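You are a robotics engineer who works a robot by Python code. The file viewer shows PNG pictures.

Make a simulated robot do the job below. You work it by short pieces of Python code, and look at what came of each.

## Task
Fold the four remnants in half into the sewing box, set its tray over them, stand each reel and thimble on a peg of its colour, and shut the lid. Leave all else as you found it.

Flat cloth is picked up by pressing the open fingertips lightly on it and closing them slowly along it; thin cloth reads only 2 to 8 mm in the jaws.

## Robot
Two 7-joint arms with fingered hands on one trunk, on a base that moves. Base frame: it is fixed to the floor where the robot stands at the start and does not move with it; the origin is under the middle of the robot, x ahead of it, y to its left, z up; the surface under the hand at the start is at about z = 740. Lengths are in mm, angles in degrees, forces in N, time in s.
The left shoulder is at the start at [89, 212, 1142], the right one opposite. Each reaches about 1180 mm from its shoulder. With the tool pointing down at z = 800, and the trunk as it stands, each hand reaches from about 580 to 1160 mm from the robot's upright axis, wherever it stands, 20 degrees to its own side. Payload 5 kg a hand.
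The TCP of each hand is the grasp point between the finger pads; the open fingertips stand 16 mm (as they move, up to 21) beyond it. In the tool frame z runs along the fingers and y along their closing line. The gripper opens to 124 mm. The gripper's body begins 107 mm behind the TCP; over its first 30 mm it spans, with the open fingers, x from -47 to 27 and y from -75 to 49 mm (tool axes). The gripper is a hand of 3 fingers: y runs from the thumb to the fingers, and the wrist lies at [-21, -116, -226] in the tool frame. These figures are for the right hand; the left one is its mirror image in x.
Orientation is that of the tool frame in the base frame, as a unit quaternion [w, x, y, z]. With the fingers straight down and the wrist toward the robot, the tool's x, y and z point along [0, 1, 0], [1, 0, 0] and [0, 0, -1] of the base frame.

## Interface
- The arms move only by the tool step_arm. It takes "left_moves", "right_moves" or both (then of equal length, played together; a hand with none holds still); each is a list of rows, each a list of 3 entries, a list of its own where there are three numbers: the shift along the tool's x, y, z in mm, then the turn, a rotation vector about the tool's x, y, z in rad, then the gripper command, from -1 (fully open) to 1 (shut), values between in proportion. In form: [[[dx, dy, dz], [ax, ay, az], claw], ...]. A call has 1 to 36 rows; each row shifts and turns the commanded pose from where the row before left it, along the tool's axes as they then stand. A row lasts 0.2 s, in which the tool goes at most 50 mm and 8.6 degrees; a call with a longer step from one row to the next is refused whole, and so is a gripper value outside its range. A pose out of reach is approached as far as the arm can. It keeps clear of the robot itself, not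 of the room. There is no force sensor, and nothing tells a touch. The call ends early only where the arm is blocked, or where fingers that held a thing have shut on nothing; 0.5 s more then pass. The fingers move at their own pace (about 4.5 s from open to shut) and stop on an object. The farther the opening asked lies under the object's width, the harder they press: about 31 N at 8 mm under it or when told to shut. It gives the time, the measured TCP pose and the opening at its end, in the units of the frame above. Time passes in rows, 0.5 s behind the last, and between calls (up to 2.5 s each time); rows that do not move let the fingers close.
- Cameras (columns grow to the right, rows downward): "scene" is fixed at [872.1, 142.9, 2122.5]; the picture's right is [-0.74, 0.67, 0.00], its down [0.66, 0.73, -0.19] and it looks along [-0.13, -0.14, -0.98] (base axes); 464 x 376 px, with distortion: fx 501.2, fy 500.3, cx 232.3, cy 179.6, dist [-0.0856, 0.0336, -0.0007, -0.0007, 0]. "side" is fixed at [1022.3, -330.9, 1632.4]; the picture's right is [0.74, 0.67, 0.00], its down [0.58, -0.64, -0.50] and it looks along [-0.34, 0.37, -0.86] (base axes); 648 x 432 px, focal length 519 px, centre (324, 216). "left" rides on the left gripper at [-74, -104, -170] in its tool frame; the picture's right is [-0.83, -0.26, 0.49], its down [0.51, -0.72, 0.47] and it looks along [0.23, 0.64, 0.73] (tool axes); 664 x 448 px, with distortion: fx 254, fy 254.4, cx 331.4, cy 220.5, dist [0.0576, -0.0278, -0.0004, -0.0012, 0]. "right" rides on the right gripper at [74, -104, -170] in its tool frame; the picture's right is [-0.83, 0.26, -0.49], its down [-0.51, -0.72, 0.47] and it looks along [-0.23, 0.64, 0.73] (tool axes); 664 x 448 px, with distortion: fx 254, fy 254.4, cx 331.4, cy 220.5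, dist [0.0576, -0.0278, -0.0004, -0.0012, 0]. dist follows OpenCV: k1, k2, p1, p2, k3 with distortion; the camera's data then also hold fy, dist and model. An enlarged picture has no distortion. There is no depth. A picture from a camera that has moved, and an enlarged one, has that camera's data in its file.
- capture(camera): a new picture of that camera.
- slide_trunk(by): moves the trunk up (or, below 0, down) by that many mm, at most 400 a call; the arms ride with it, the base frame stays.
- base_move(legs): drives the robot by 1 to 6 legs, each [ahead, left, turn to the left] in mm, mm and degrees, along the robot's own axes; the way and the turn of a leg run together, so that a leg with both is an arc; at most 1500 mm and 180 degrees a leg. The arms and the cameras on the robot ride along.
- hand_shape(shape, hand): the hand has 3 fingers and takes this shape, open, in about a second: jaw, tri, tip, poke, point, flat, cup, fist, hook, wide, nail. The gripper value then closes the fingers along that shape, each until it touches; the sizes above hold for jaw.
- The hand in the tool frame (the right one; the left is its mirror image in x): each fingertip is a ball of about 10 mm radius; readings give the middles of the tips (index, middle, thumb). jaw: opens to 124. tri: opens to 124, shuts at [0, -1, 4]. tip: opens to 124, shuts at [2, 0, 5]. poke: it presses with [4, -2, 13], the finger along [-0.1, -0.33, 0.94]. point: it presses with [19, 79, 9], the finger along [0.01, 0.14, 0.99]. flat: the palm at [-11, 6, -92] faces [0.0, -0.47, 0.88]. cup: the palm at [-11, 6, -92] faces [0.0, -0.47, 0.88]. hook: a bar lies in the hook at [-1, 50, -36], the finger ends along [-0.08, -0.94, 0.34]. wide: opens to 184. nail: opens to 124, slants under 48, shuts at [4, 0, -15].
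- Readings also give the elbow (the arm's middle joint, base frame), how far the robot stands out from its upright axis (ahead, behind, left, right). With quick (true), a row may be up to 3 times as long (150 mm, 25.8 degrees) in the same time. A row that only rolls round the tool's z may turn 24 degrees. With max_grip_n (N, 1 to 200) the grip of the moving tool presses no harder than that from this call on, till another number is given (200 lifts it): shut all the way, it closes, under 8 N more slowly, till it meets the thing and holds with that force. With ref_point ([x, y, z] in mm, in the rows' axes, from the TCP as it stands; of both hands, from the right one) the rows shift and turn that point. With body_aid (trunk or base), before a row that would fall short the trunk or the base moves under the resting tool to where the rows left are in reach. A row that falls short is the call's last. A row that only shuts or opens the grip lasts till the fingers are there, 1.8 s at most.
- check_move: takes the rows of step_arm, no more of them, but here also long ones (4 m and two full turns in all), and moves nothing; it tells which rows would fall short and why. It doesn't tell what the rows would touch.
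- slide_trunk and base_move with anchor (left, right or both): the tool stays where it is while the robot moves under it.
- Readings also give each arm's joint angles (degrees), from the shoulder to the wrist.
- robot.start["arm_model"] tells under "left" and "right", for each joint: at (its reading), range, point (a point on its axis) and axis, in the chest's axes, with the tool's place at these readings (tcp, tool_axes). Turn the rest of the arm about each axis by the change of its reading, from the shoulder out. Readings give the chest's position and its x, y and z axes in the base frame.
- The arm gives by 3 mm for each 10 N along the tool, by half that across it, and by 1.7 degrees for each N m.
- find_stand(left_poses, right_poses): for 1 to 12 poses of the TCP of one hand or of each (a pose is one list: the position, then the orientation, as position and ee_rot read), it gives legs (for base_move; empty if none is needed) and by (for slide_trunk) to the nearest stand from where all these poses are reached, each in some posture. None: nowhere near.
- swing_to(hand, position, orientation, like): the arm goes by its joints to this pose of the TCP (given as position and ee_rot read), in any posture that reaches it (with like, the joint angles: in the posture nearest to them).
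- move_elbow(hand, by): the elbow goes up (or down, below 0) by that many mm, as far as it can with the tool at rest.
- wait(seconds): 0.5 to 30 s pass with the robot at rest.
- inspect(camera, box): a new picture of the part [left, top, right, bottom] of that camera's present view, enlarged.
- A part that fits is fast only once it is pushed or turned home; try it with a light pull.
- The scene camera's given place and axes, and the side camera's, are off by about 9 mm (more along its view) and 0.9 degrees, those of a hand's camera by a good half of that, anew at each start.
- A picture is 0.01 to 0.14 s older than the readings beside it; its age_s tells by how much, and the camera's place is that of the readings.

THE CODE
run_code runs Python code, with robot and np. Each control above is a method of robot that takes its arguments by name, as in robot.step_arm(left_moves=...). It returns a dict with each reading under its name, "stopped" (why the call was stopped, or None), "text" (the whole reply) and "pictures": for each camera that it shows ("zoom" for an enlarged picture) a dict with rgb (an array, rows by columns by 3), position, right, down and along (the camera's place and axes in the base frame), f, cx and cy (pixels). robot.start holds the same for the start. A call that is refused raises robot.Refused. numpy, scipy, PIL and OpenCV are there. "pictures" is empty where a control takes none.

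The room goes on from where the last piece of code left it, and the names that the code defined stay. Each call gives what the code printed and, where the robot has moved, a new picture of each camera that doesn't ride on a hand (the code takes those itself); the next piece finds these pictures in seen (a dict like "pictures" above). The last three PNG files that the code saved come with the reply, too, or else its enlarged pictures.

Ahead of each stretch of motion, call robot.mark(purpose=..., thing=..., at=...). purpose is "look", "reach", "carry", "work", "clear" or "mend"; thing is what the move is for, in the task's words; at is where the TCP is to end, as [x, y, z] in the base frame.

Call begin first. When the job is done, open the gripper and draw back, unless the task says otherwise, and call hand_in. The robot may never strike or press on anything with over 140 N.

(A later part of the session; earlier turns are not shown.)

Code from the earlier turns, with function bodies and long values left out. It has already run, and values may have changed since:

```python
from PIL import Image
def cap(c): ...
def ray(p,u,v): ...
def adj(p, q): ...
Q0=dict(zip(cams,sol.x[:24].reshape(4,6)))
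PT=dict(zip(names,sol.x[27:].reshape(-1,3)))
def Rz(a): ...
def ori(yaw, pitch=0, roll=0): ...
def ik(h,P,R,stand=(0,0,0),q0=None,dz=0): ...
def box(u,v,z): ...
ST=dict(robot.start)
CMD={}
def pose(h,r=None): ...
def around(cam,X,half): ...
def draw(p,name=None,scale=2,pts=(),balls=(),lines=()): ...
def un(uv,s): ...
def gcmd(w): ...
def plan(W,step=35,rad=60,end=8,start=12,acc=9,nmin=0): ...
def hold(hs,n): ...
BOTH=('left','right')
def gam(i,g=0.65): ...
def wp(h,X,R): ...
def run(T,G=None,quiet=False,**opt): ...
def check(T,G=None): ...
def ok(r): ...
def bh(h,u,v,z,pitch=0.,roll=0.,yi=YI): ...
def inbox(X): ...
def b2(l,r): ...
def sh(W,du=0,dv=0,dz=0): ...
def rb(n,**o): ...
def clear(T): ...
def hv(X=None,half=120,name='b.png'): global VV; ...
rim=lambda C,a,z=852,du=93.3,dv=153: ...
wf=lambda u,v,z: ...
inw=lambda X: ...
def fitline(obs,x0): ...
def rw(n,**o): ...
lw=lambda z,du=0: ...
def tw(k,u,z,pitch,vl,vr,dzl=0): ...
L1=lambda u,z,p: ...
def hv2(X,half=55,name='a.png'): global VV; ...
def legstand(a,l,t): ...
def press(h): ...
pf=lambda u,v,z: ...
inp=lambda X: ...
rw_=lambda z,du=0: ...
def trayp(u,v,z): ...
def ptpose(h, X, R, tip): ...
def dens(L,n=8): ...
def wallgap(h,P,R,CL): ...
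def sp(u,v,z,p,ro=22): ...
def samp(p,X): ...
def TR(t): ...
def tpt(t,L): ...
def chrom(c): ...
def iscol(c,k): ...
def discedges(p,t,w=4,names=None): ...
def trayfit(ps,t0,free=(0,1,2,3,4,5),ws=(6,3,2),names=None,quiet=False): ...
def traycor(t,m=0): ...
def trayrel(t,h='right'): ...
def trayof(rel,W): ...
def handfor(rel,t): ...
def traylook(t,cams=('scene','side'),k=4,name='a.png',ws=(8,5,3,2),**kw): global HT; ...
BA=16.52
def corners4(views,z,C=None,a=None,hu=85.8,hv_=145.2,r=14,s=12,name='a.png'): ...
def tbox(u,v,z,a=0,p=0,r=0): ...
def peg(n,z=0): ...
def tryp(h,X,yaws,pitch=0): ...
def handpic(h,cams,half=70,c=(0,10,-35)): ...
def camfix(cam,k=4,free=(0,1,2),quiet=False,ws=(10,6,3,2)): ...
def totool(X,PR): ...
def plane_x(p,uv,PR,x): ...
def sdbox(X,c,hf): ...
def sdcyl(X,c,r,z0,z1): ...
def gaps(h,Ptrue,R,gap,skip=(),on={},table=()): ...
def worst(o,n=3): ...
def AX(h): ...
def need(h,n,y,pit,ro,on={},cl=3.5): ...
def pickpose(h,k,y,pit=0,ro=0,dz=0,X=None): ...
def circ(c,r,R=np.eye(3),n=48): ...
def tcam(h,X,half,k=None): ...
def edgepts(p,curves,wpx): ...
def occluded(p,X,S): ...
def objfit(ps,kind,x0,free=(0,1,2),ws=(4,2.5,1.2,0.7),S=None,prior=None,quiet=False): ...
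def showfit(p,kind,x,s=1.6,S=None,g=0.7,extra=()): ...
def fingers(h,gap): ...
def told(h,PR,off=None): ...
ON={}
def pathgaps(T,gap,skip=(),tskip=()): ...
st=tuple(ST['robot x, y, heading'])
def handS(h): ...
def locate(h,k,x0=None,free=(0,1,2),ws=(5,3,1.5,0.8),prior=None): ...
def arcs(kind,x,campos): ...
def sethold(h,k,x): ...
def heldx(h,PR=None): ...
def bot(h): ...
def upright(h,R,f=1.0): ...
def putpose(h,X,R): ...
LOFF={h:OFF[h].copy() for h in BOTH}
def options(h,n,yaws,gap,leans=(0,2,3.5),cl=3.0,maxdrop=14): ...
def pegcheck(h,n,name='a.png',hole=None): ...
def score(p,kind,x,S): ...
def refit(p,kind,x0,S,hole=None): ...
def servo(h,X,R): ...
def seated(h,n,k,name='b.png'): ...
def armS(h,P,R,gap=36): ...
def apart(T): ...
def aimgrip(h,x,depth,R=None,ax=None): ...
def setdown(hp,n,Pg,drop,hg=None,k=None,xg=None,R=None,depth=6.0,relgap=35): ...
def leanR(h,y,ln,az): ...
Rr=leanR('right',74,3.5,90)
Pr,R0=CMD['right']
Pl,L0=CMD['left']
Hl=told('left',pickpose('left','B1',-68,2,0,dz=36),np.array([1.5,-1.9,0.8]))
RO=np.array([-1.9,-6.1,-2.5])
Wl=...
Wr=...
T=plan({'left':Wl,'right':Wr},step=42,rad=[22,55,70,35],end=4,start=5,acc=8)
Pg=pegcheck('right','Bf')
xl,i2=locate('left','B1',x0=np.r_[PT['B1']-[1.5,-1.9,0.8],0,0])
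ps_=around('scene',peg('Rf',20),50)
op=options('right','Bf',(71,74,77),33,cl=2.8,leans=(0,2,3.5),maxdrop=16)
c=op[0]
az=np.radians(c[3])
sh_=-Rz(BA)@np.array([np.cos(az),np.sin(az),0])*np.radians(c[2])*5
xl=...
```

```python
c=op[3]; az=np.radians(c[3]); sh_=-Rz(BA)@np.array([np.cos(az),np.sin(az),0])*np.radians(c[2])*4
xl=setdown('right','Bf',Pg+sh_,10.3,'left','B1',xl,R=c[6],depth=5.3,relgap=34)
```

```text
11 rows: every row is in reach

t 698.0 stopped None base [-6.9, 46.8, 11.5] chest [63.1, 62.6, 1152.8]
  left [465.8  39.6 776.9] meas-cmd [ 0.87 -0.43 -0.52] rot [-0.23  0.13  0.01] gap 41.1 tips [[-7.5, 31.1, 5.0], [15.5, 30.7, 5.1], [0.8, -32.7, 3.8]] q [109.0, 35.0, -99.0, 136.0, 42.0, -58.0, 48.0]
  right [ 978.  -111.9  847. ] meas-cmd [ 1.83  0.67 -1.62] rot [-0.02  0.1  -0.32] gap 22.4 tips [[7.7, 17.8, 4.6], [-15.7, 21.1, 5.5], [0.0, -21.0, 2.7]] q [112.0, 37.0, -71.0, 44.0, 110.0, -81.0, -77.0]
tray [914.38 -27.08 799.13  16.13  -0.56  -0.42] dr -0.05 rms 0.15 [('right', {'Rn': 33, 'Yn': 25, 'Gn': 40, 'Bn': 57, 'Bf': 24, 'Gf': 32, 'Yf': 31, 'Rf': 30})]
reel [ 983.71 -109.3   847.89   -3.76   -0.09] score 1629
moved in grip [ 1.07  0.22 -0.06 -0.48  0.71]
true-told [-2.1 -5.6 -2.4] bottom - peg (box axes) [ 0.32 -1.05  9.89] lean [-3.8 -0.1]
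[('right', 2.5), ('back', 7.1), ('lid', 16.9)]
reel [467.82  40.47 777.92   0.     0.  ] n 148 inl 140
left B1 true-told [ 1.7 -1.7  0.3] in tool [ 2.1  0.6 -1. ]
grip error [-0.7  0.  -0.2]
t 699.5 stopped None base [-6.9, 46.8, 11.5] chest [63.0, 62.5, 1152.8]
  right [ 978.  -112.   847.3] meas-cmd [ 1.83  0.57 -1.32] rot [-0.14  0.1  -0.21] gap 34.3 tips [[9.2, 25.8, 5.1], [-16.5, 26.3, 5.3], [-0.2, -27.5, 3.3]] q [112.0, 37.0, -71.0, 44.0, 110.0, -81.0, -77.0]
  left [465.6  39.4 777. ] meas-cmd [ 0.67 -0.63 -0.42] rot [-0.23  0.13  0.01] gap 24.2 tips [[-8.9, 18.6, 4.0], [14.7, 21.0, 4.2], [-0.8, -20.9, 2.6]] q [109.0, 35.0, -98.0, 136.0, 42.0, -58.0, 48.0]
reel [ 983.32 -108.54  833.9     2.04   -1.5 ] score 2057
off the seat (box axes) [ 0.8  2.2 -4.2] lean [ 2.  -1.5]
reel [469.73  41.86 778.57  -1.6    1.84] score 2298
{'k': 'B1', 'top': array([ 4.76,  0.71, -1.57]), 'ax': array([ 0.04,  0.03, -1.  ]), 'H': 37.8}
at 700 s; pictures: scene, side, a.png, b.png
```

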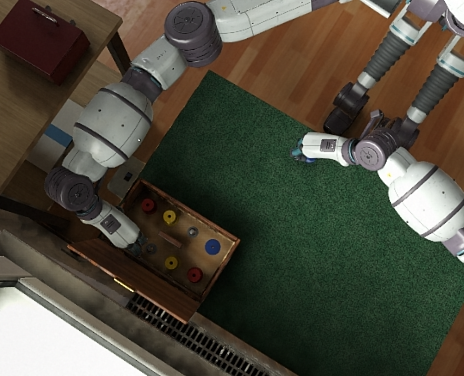

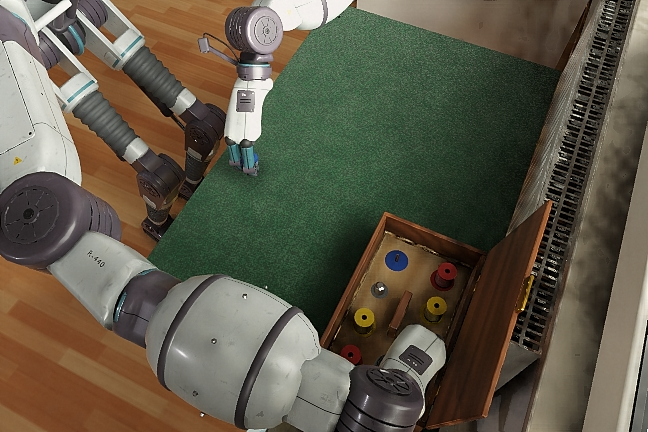

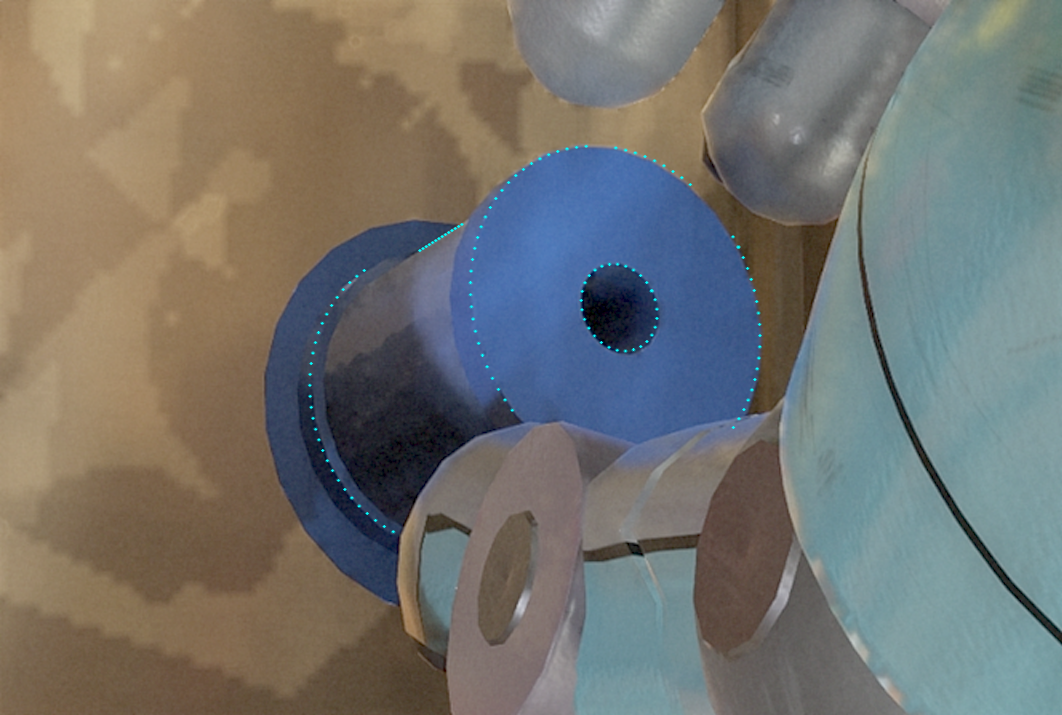

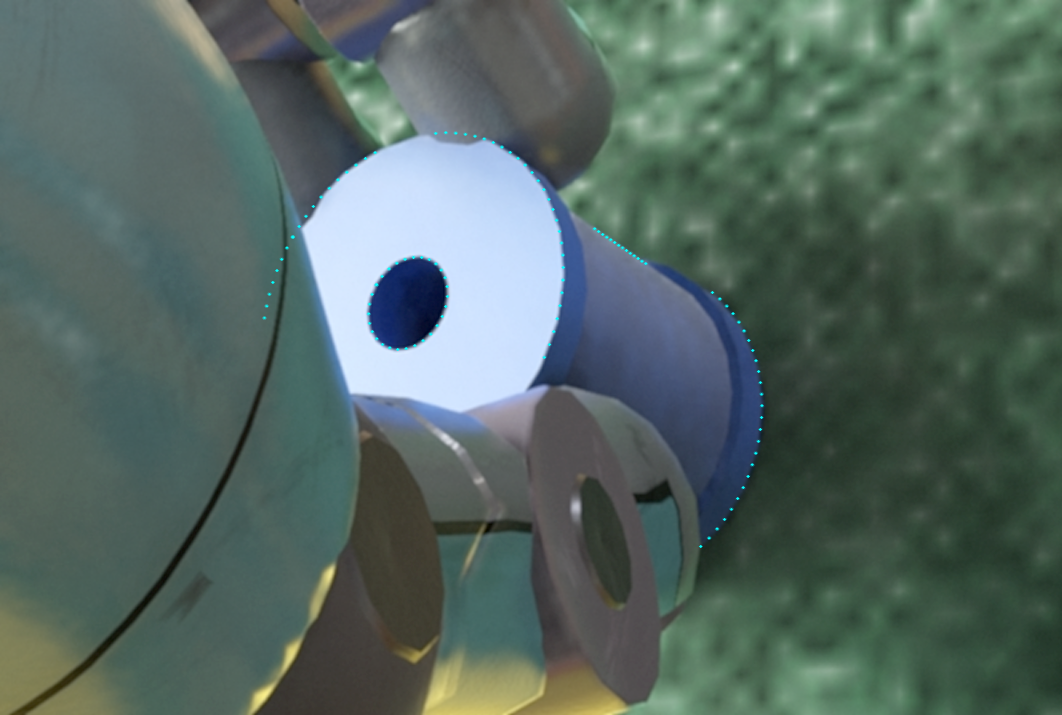

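```python
X=box(135,0,1045)
VV={'side':around('side',X,40),'scene':around('scene',X,40)}
Image.fromarray(gam(draw(VV['side'],None,1.8),0.6)).save('a.png'); Image.fromarray(gam(draw(VV['scene'],None,2.4),0.6)).save('b.png')
PS={c:adj(cap(c),Q0[c]) for c in('side','scene','left','right')}
Image.fromarray(np.vstack([gam(draw(PS[c],None,1.8),0.7) for c in('left','right')])).save('c.png')
```

```text
at 700 s; pictures: a.png, b.png, c.png
```

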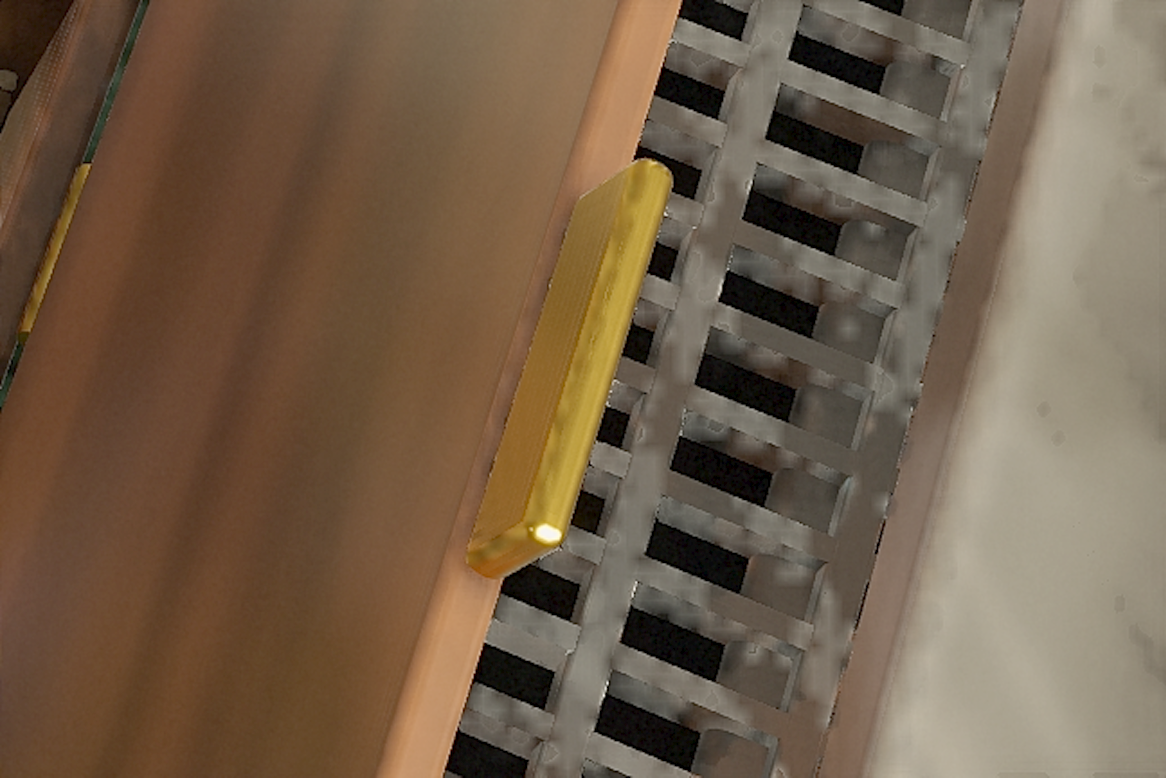

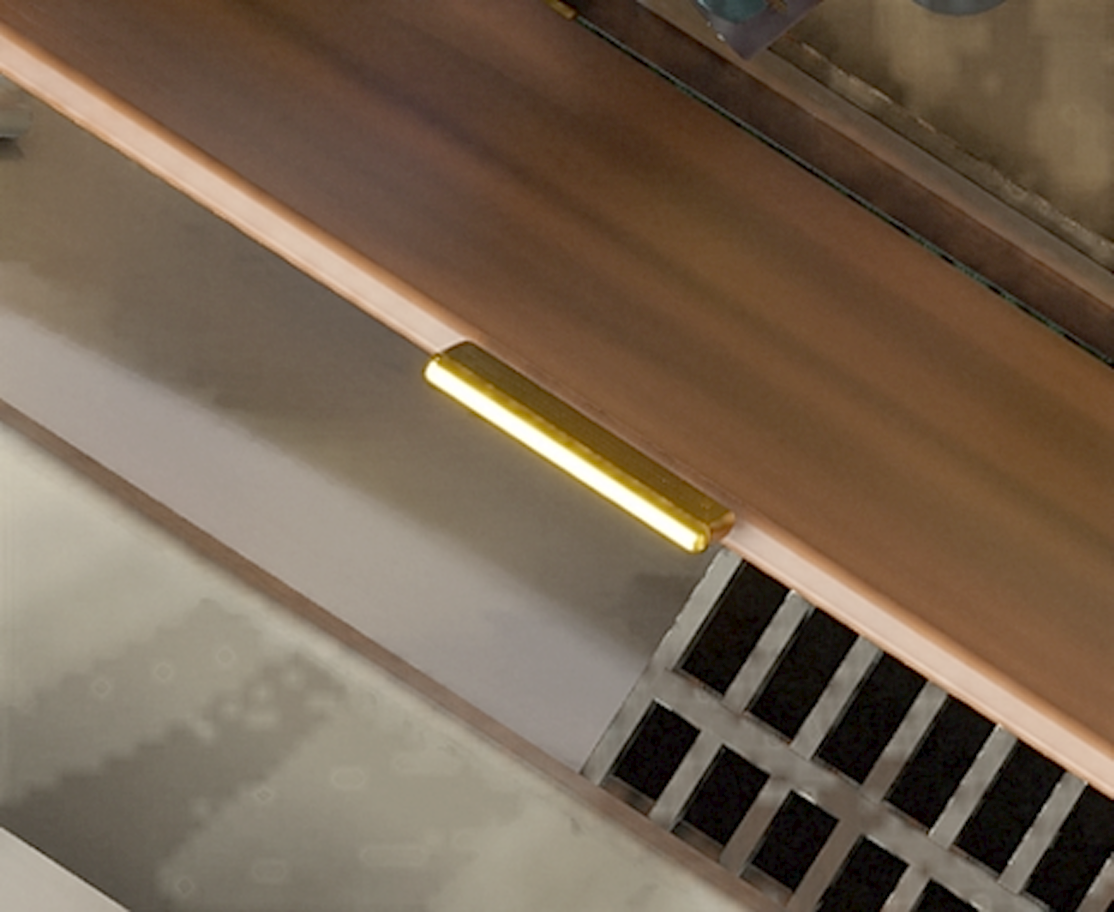

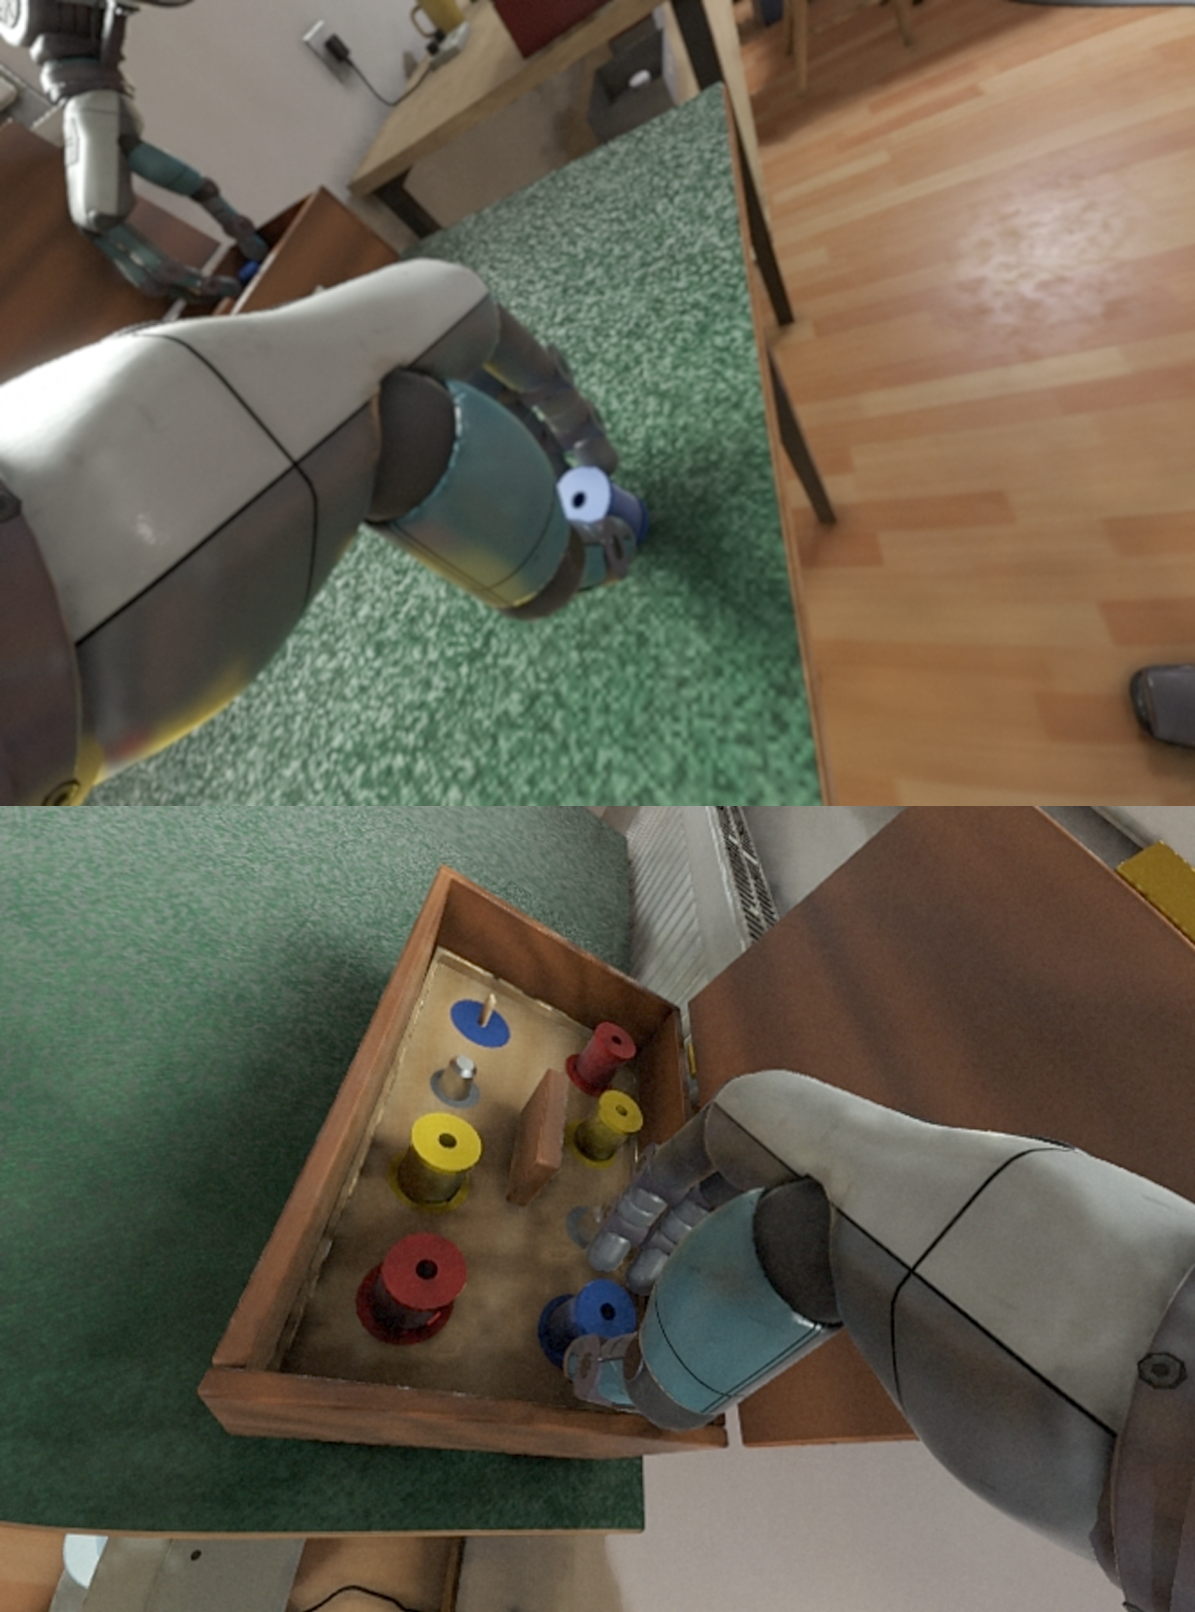

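```python
rb('tab top right',side=un((545,533),1.8),scene=un((432,368),2.4))
rb('tab top left',side=un((654,170),1.8),scene=un((700,538),2.4))
rb('tab root right front',side=un((468,552),1.8),scene=un((468,341),2.4))
rb('tab root left front',side=un((581,198),1.8),scene=un((735,512),2.4))
def lineuz(a,b):
    # a line along v, seen at one point in each of two cameras
    o=[]
    for p,uv in(a,b):
        c=inbox(p['position']); d=Rz(BA).T@ray(p,*uv); o.append((c[[0,2]],d[[0,2]]))
    t=np.linalg.solve(np.c_[o[0][1],-o[1][1]],o[1][0]-o[0][0]); return (o[0][0]+o[0][1]*t[0]).round(1)
S_,D_=VV['scene'],VV['side']
print('lid edge inner',lineuz((S_,un((440,322),2.4)),(D_,un((432,600),1.8))),'outer',lineuz((S_,un((430,352),2.4)),(D_,un((492,600),1.8))))
print('sill strip a',lineuz((S_,un((582,775),2.4)),(D_,un((818,778),1.8))),'b',lineuz((S_,un((575,797),2.4)),(D_,un((868,778),1.8))))
print('lid foot',lineuz((S_,un((800,150),2.4)),(D_,un((125,80),1.8))))
for c in('scene','side'):
    im=draw(PS[c],None,2.2 if c=='scene' else 1.8,lines=[[box(u,-500,z),box(u,500,z)] for u,z in[(138,1050),(200,1050),(200,1200)]]); Image.fromarray(gam(im,0.8)).save('a.png' if c=='scene' else 'b.png')
X=box(96,105,856); ph=tcam('right',X-LOFF['right'],45); Image.fromarray(gam(draw(ph,None,1.6),0.55)).save('c.png')
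```

```text
tab top right [ 132.89  -23.33 1055.87] [0.32 0.32]
tab top left [ 132.43   23.79 1056.1 ] [0.16 0.16]
tab root right front [ 128.18  -23.23 1044.17] [0.37 0.37]
tab root left front [ 128.2    24.24 1043.4 ] [0.06 0.06]
lid edge inner [ 133.4 1001.1] outer [ 134.9 1026.6]
sill strip a [ 176.1 1013.8] b [ 176.4 1032.2]
lid foot [ 85.  960.1]
at 700 s; pictures: a.png, b.png, c.png
```

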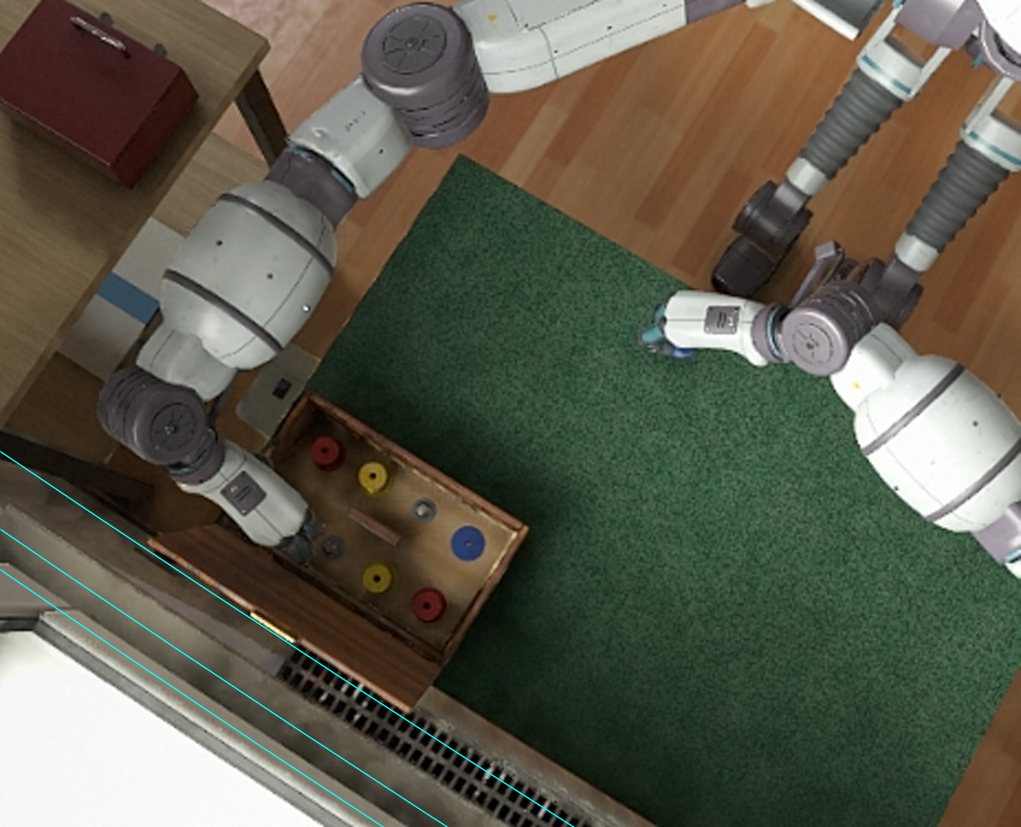

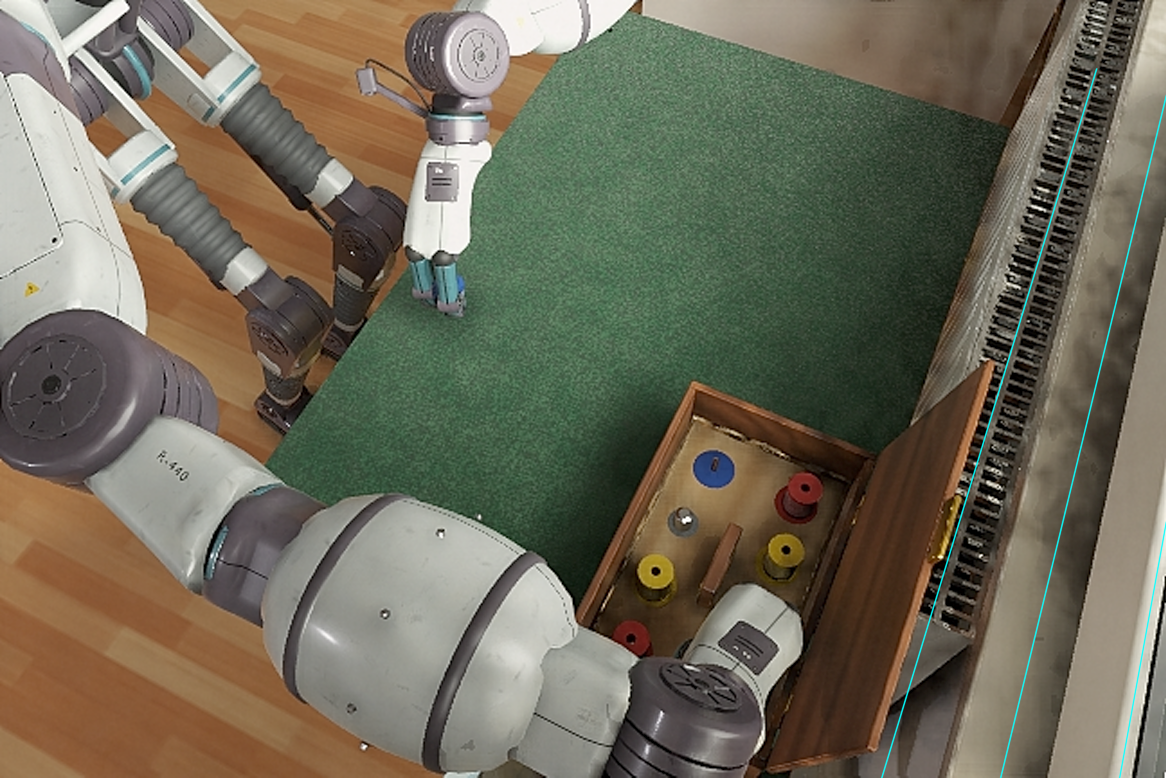

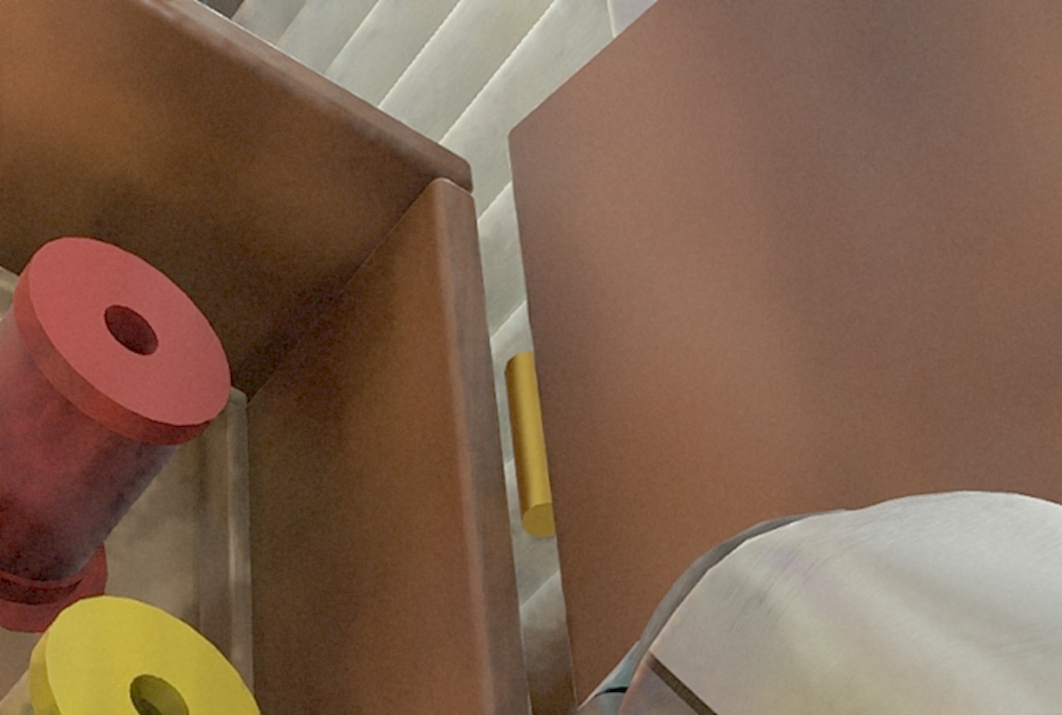

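```python
op=options('left','Bn',(-52,-56,-60,-64,-68),33,cl=2.8,leans=(0,2,3.5),maxdrop=16)
c=[o for o in op if o[2]>=2][0]; Rl=c[6]; print(c[1:6])
Pr,R0=CMD['right']; Pl,L0=CMD['left']
LO=np.array([1.4,0.6,-0.2]); RO=np.array([-1.2,-5.8,-2.0])
Wl=[(Pl+Rz(BA)@[15,-3,85],L0),told('left',putpose('left',box(-170,135,880),Rl),LO),told('left',putpose('left',peg('Bn',78),Rl),LO),told('left',putpose('left',peg('Bn',28),Rl),LO)]
Wr=[(Pr+[0,0,75],R0),told('right',(box(25,-70,1030),ori(BA+35,5)),RO),told('right',(box(70,-10,1100),ori(BA+6,6)),RO),told('right',(box(137,2,1092),ori(BA,6)),RO)]
T=plan({'left':Wl,'right':Wr},step=40,rad=[35,60,35],end=4,start=5,acc=8)
pathgaps(T,{'left':24,'right':34}); apart(T); print([inbox(P+LO+R@bot('left')).round().tolist() for P,R in T['left']]); r=check(T)
for h in BOTH: print(h,[(round(m),np.round(q).astype(int).tolist()) for q,e,m,_ in [ik(h,*w,st,q0=ST[h+'_joint angles']) for w in T[h][::4]+T[h][-1:]]])
```

```text
(-56, 3.5, 315, 3, [('left', 2.8), ('front', 3.5)])
(-52, 3.5, 0, 5, [('left', 2.9), ('front', 3.0)])
(-60, 3.5, 270, 6, [('left', 3.1), ('front', 4.5)])
(-56, 2, 315, 8, [('left', 3.4), ('front', 3.7)])
(-56, 0, 0, 10, [('front', 2.9), ('left', 3.0)])
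(-52, 3.5, 315, 7, [('front', 2.8), ('left', 5.6)])
(-56, 3.5, 315, 3, [('left', 2.8), ('front', 3.5)])
left table:27 table:41 table:63 table:91 table:112 table:121 table:130 front:119 front:89 front:67 front:52 front:45 front:43 front:46 front:39 front:28 front:21 front:18 front:17
right Bf:6 right:12 lid:23 lid:27 lid:30 lid:31 lid:31 lid:33 lid:35 lid:36 lid:35 lid:31 lid:34 lid:41 lid:35 lid:31 lid:32 lid:33 lid:30
apart [296, 293, 289, 284, 285, 285, 280, 268, 235, 207, 181, 151, 126, 109, 113, 127, 138, 146, 149] joint margin 7
[[-402.0, 198.0, 747.0], [-399.0, 197.0, 761.0], [-396.0, 197.0, 783.0], [-387.0, 195.0, 812.0], [-358.0, 187.0, 833.0], [-321.0, 177.0, 843.0], [-284.0, 166.0, 852.0], [-247.0, 156.0, 861.0], [-210.0, 146.0, 870.0], [-175.0, 136.0, 876.0], [-142.0, 127.0, 879.0], [-111.0, 119.0, 878.0], [-83.0, 111.0, 877.0], [-59.0, 104.0, 875.0], [-45.0, 101.0, 863.0], [-43.0, 100.0, 848.0], [-43.0, 100.0, 837.0], [-43.0, 100.0, 829.0], [-43.0, 100.0, 826.0]]
19 rows: every row is in reach

left [(8, [102, 35, -91, 136, 43, -63, 43]), (11, [113, 34, -87, 133, 57, -64, 42]), (32, [117, 27, -84, 112, 65, -65, 35]), (42, [117, 19, -81, 90, 70, -64, 21]), (39, [114, 16, -81, 82, 70, -61, 16]), (39, [113, 16, -82, 82, 69, -60, 16])]
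right [(34, [112, 37, -69, 45, 109, -81, -76]), (33, [116, 40, -70, 51, 109, -82, -66]), (46, [116, 48, -66, 70, 98, -69, -29]), (47, [121, 45, -67, 78, 76, -68, 11]), (44, [124, 36, -69, 67, 65, -71, 24]), (45, [125, 34, -70, 64, 64, -70, 24])]
at 700 s; pictures: scene, side
```

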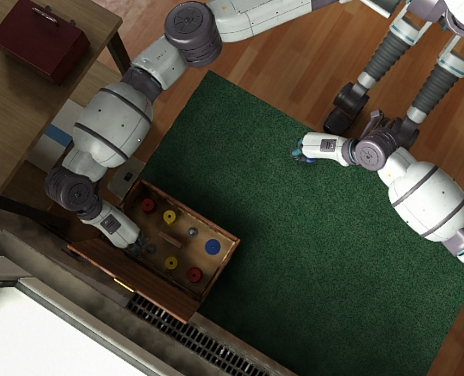

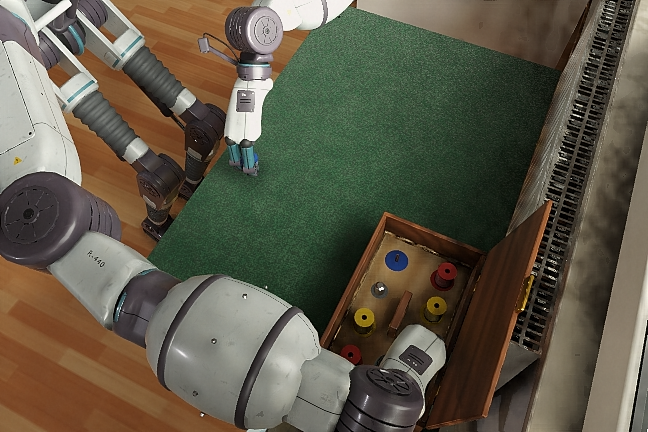

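```python
Wr=[(Pr+[0,0,75],R0),told('right',(box(25,-70,1020),ori(BA+38,5)),RO),told('right',(box(50,-20,1085),ori(BA+10,6)),RO),told('right',(box(78,0,1096),ori(BA,6)),RO)]
T=plan({'left':Wl,'right':Wr},step=40,rad=[35,60,35],end=4,start=5,acc=8)
pathgaps(T,{'left':24,'right':34}); apart(T); r=check(T)
if ok(r):
    robot.mark(purpose='carry',thing='second blue reel',at=list(Wl[-1][0]-[0,0,22]))
    run(T,{'left':gcmd(19),'right':[gcmd(34)]*6+[gcmd(24)]})
    LOFF['left']=LO; Pg=pegcheck('left','Bn')
    ps_=around('side',peg('Bf',20),60); Image.fromarray(showfit(ps_,'reel',np.r_[peg('Bf',37.8),0,0],g=0.55,s=1.6)).save('b.png')
    PR_=tcam('right',box(140,0,1040)-RO,400); Image.fromarray(gam(draw(PR_,None,1.8),0.7)).save('c.png')
```

```text
left table:26 table:40 table:62 table:90 table:112 table:121 table:130 front:122 front:92 front:68 front:52 front:45 front:43 front:45 front:40 front:30 front:22 front:18 front:17
right Bf:6 right:12 lid:23 lid:27 lid:30 lid:31 lid:31 lid:32 lid:34 lid:35 lid:36 lid:36 lid:36 lid:40 lid:42 lid:42 lid:41 lid:40 lid:39
apart [296, 293, 289, 284, 284, 284, 279, 271, 239, 207, 180, 150, 122, 103, 100, 106, 116, 124, 128] joint margin 7
19 rows: every row is in reach

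t 703.9 stopped None base [-7.0, 46.8, 11.5] chest [62.7, 62.4, 1153.1]
  left [840.8  45.  860.7] meas-cmd [ 0.81 -0.77 -1.42] rot [ 0.01 -0.04 -0.16] gap 23.4 tips [[-8.9, 18.6, 4.0], [15.2, 20.5, 5.6], [-0.8, -20.9, 2.6]] q [120.0, 16.0, -91.0, 81.0, 75.0, -54.0, 18.0]
  right [ 990.2   -4.7 1096.4] meas-cmd [ 2.08  0.45 -1.6 ] rot [-0.18  0.32 -0.08] gap 26.3 tips [[8.9, 22.2, 6.0], [-16.5, 20.6, 5.5], [-0.2, -23.4, 2.7]] q [131.0, 42.0, -82.0, 77.0, 70.0, -68.0, 33.0]
tray [911.2  -33.74 801.07  16.2   -4.24   0.37] dr -0.12 rms 0.47 [('left', {'Rn': 35, 'Yn': 11, 'Gn': 40, 'Bn': 32, 'Gf': 2})]
reel [844.61  47.62 862.02   3.01   2.57] score 1911
moved in grip [ 0.23 -0.54 -0.36  1.32 -0.46]
true-told [ 0.6  0.6 -0.7] bottom - peg (box axes) [ 0.41 -0.52 25.76] lean [3.  2.6]
at 704 s; pictures: scene, side, a.png, b.png, c.png
```

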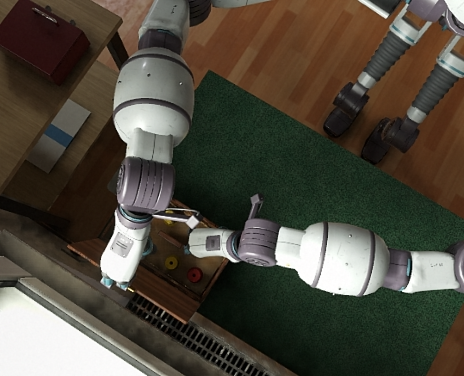

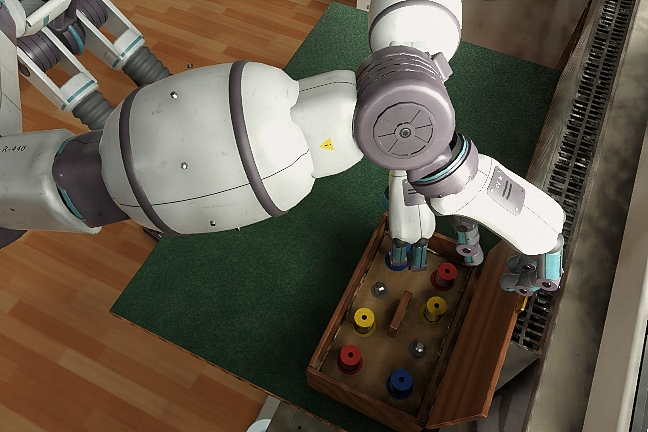

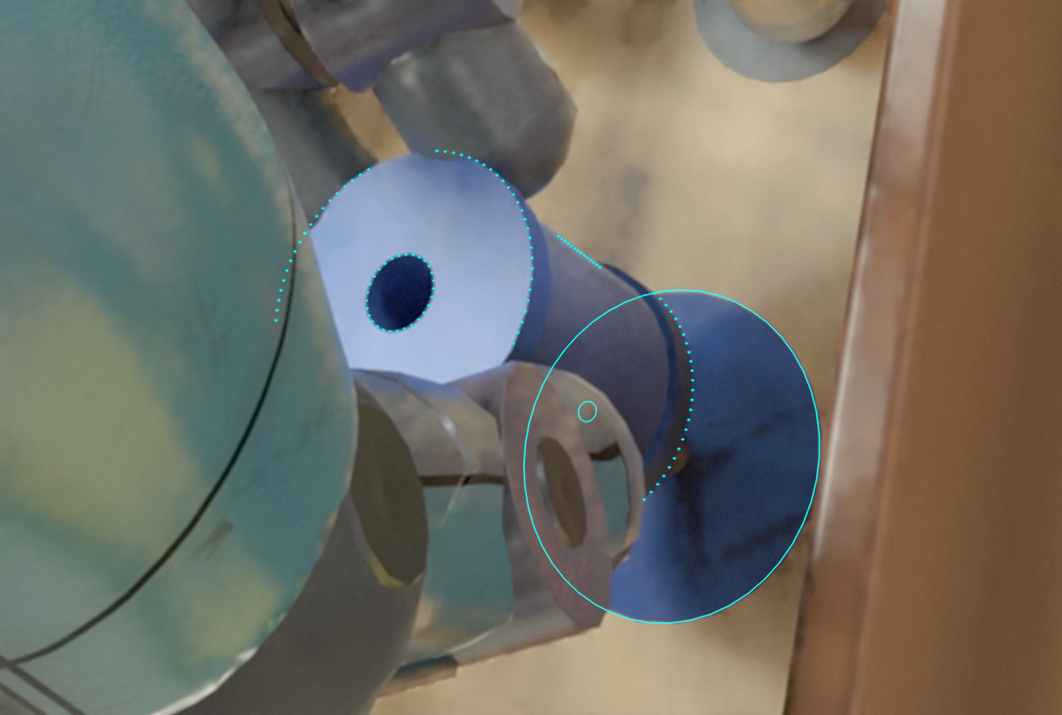

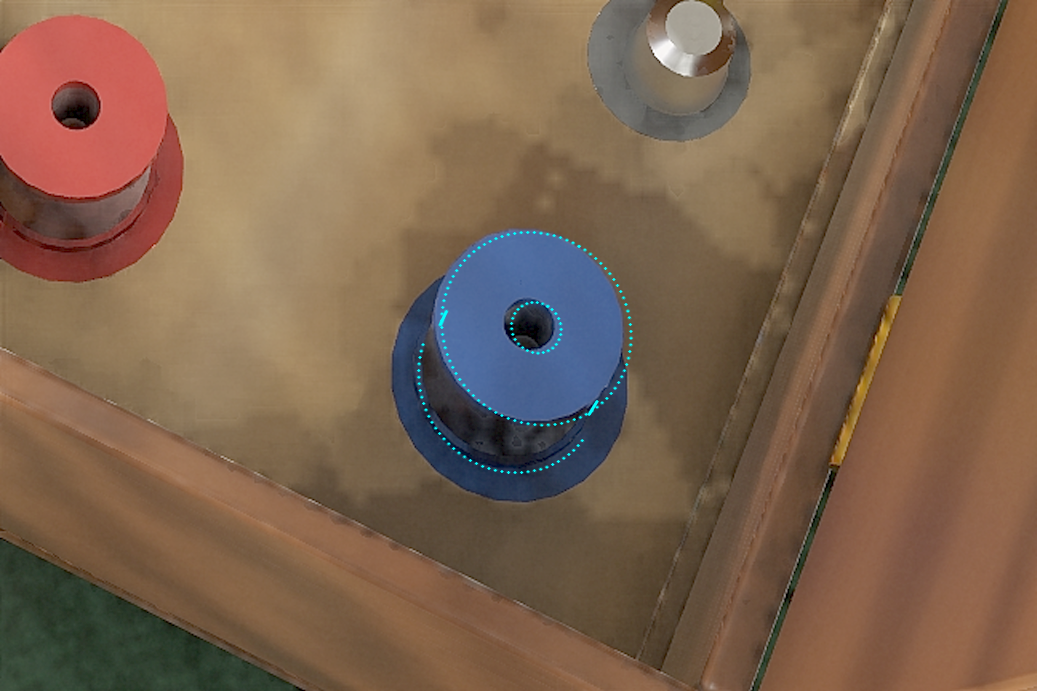

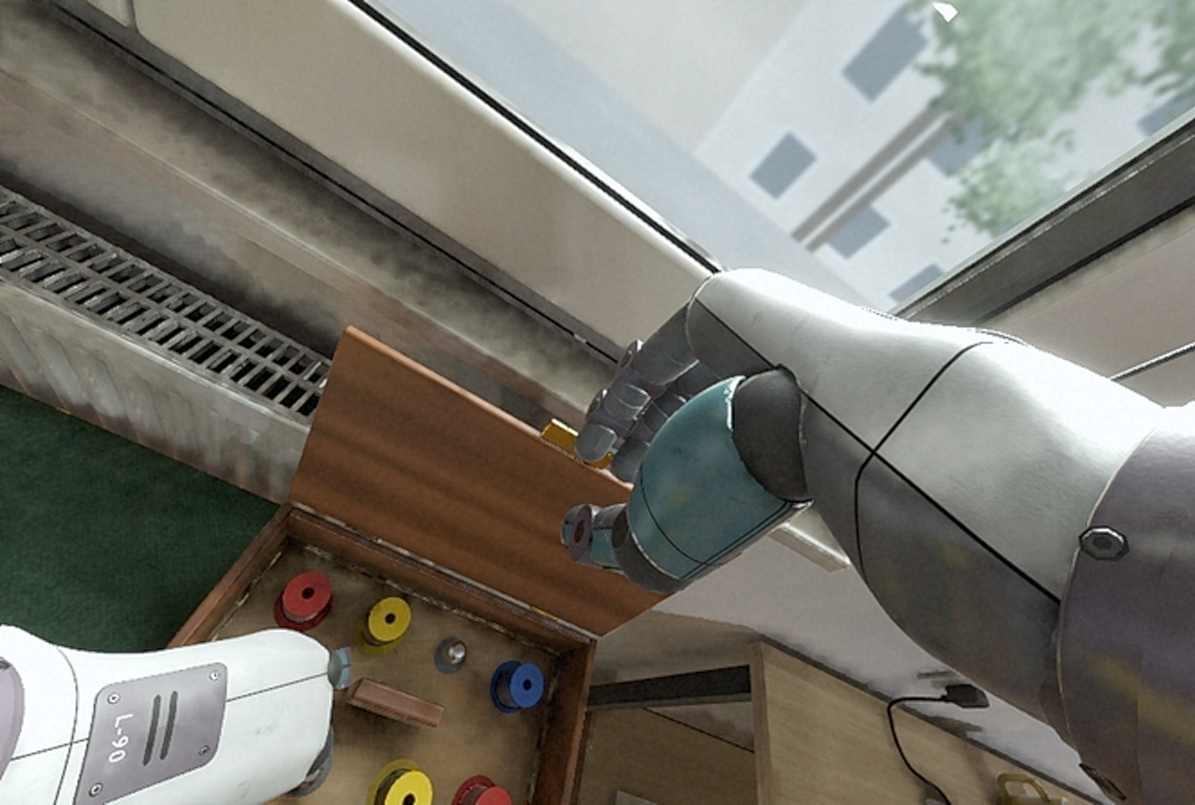

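```python
_tf=trayfit
def trayfit(ps,t0,free=(0,1,2,3,4,5),**k):
    t0=np.array(t0,float); t0[4]=-0.2; return _tf(ps,t0,free=[f for f in free if f!=4],**k)
Pg=pegcheck('left','Bn'); R=pose('left')[1]; sh_=Rz(BA)@[-0.1,0.2,0]
for d in(3,5,7,9): print(d,worst(gaps('left',putpose('left',peg('Bn',d)+sh_,R)[0],R,33,skip=['Bn'],on=ON)))
d=[d for d in(3,4,5,6,7,8,9,10) if min(gaps('left',putpose('left',peg('Bn',d)+sh_,R)[0],R,33,skip=['Bn'],on=ON).values())>=2.9][0]; print('drop',d)
setdown('left','Bn',Pg+sh_,d,relgap=34)
trayfit=_tf
```

```text
tray [911.42 -33.57 797.44  16.34  -0.2    0.35] dr -0.06 rms 0.38 [('left', {'Rn': 31, 'Yn': 12, 'Gn': 41, 'Bn': 32, 'Bf': 13, 'Gf': 3})]
reel [844.63  47.62 862.     2.99   2.54] score 1886
moved in grip [ 0.01  0.   -0.02 -0.03 -0.02]
true-told [ 0.6  0.7 -0. ] bottom - peg (box axes) [ 0.49 -0.54 26.39] lean [3.  2.5]
3 [('left', 3.1), ('front', 3.1), ('Gn', 18.1)]
5 [('left', 3.3), ('front', 3.6), ('Gn', 19.8)]
7 [('front', 4.2), ('left', 4.3), ('handle', 21.4)]
9 [('front', 5.5), ('left', 5.8), ('handle', 21.7)]
drop 3
8 rows: every row is in reach

t 705.8 stopped None base [-6.9, 46.8, 11.5] chest [63.0, 62.5, 1153.1]
  left [840.   45.9 838.1] meas-cmd [ 0.79 -0.41 -0.63] rot [-0.04  0.06 -0.05] gap 22.9 tips [[-8.9, 17.3, 4.5], [16.2, 19.7, 5.0], [-0.8, -20.9, 2.6]] q [118.0, 16.0, -91.0, 81.0, 74.0, -52.0, 18.0]
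tray [919.08 -42.53 770.08  16.23  -0.2  -12.72] dr -0.35 rms 0.68 [('left', {'Rn': 21, 'Gn': 4, 'Bn': 1, 'Bf': 1})]
reel [843.38  48.96 839.5    2.48   2.58] score 1806
moved in grip [-0.44  0.43  0.11 -0.46 -0.08]
true-told [-8.  11.8 49.9] bottom - peg (box axes) [-5.5  13.92 53.78] lean [2.5 2.6]
[('left', 26.4), ('front', 29.3), ('Rf', 56.2)]
NOT GOOD
at 706 s; pictures: scene, side, a.png
```

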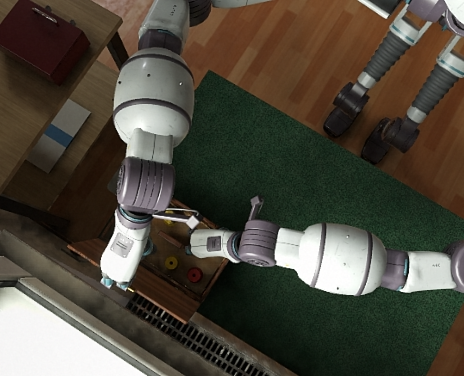

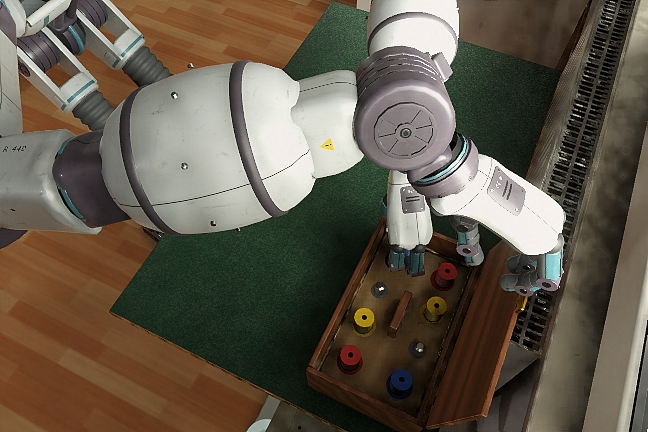

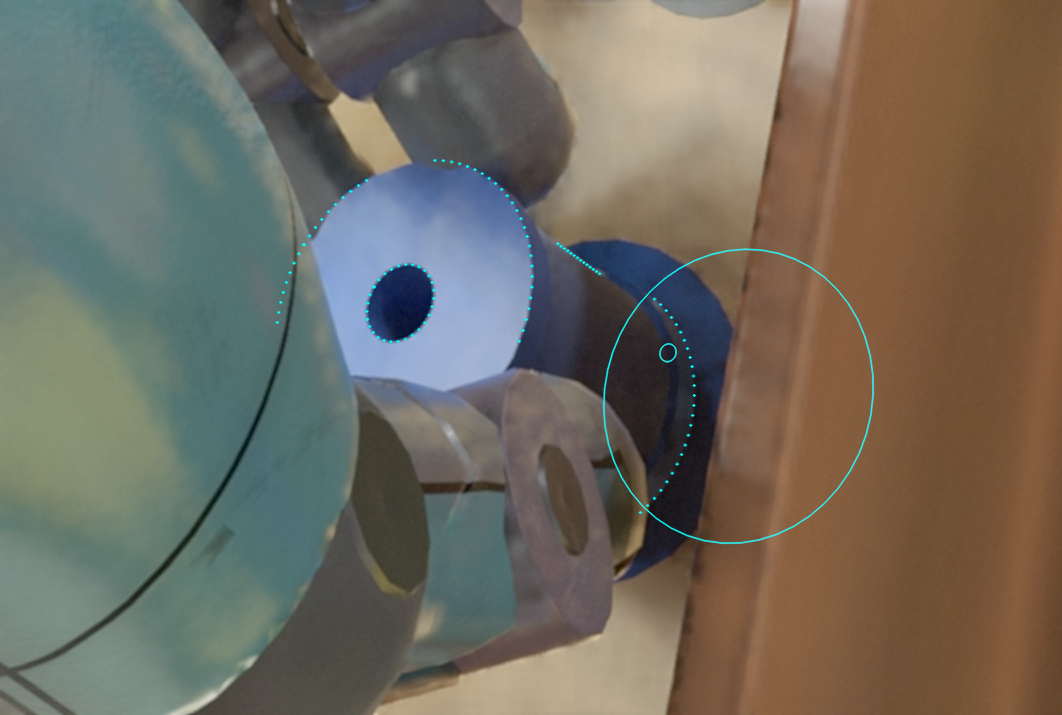

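```python
LOFF['left']=peg('Bn')-Pg
P,R=pose('left'); e=P+R@bot('left')-Pg; w=gaps('left',P+LOFF['left'],R,33,skip=['Bn'],on=ON); print(Rz(BA).T@e,worst(w))
if np.hypot(*e[:2])<2 and e[2]<6 and min(w.values())>1.5:
    robot.mark(purpose='clear',thing='second blue reel',at=list(CMD['left'][0]+[0,0,70]))
    run(hold(['left'],1),gcmd(34)); seated('left','Bn','B1','a.png'); ON['Bn']='B1'
# the window frame and sill, from the right hand's camera and the scene camera
PRt=dict(PR_); PRt['position']=np.array(PR_['position'])+RO
sc=adj(cap('scene'),Q0['scene'])
Image.fromarray(gam(draw(around('scene',box(215,-120,1000),110),None,2.2),0.8)).save('b.png'); VS=around('scene',box(215,-120,1000),110)
```

```text
[-0.44  0.78  3.87] [('left', 2.9), ('front', 3.6), ('Gn', 19.0)]
t 707.2 stopped None base [-6.9, 46.8, 11.5] chest [62.9, 62.5, 1153.1]
  left [839.9  45.8 838.2] meas-cmd [ 0.69 -0.51 -0.53] rot [-0.14  0.01 -0.05] gap 33.5 tips [[-8.8, 25.9, 5.1], [16.1, 26.1, 5.4], [-1.0, -26.7, 4.5]] q [118.0, 16.0, -91.0, 81.0, 74.0, -52.0, 18.0]
reel [844.32  50.23 834.13  -0.46  -0.97] score 2157
off the seat (box axes) [ 2.  -0.3 -1.6] lean [-0.5 -1. ]
at 707 s; pictures: scene, side, a.png, b.png
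```

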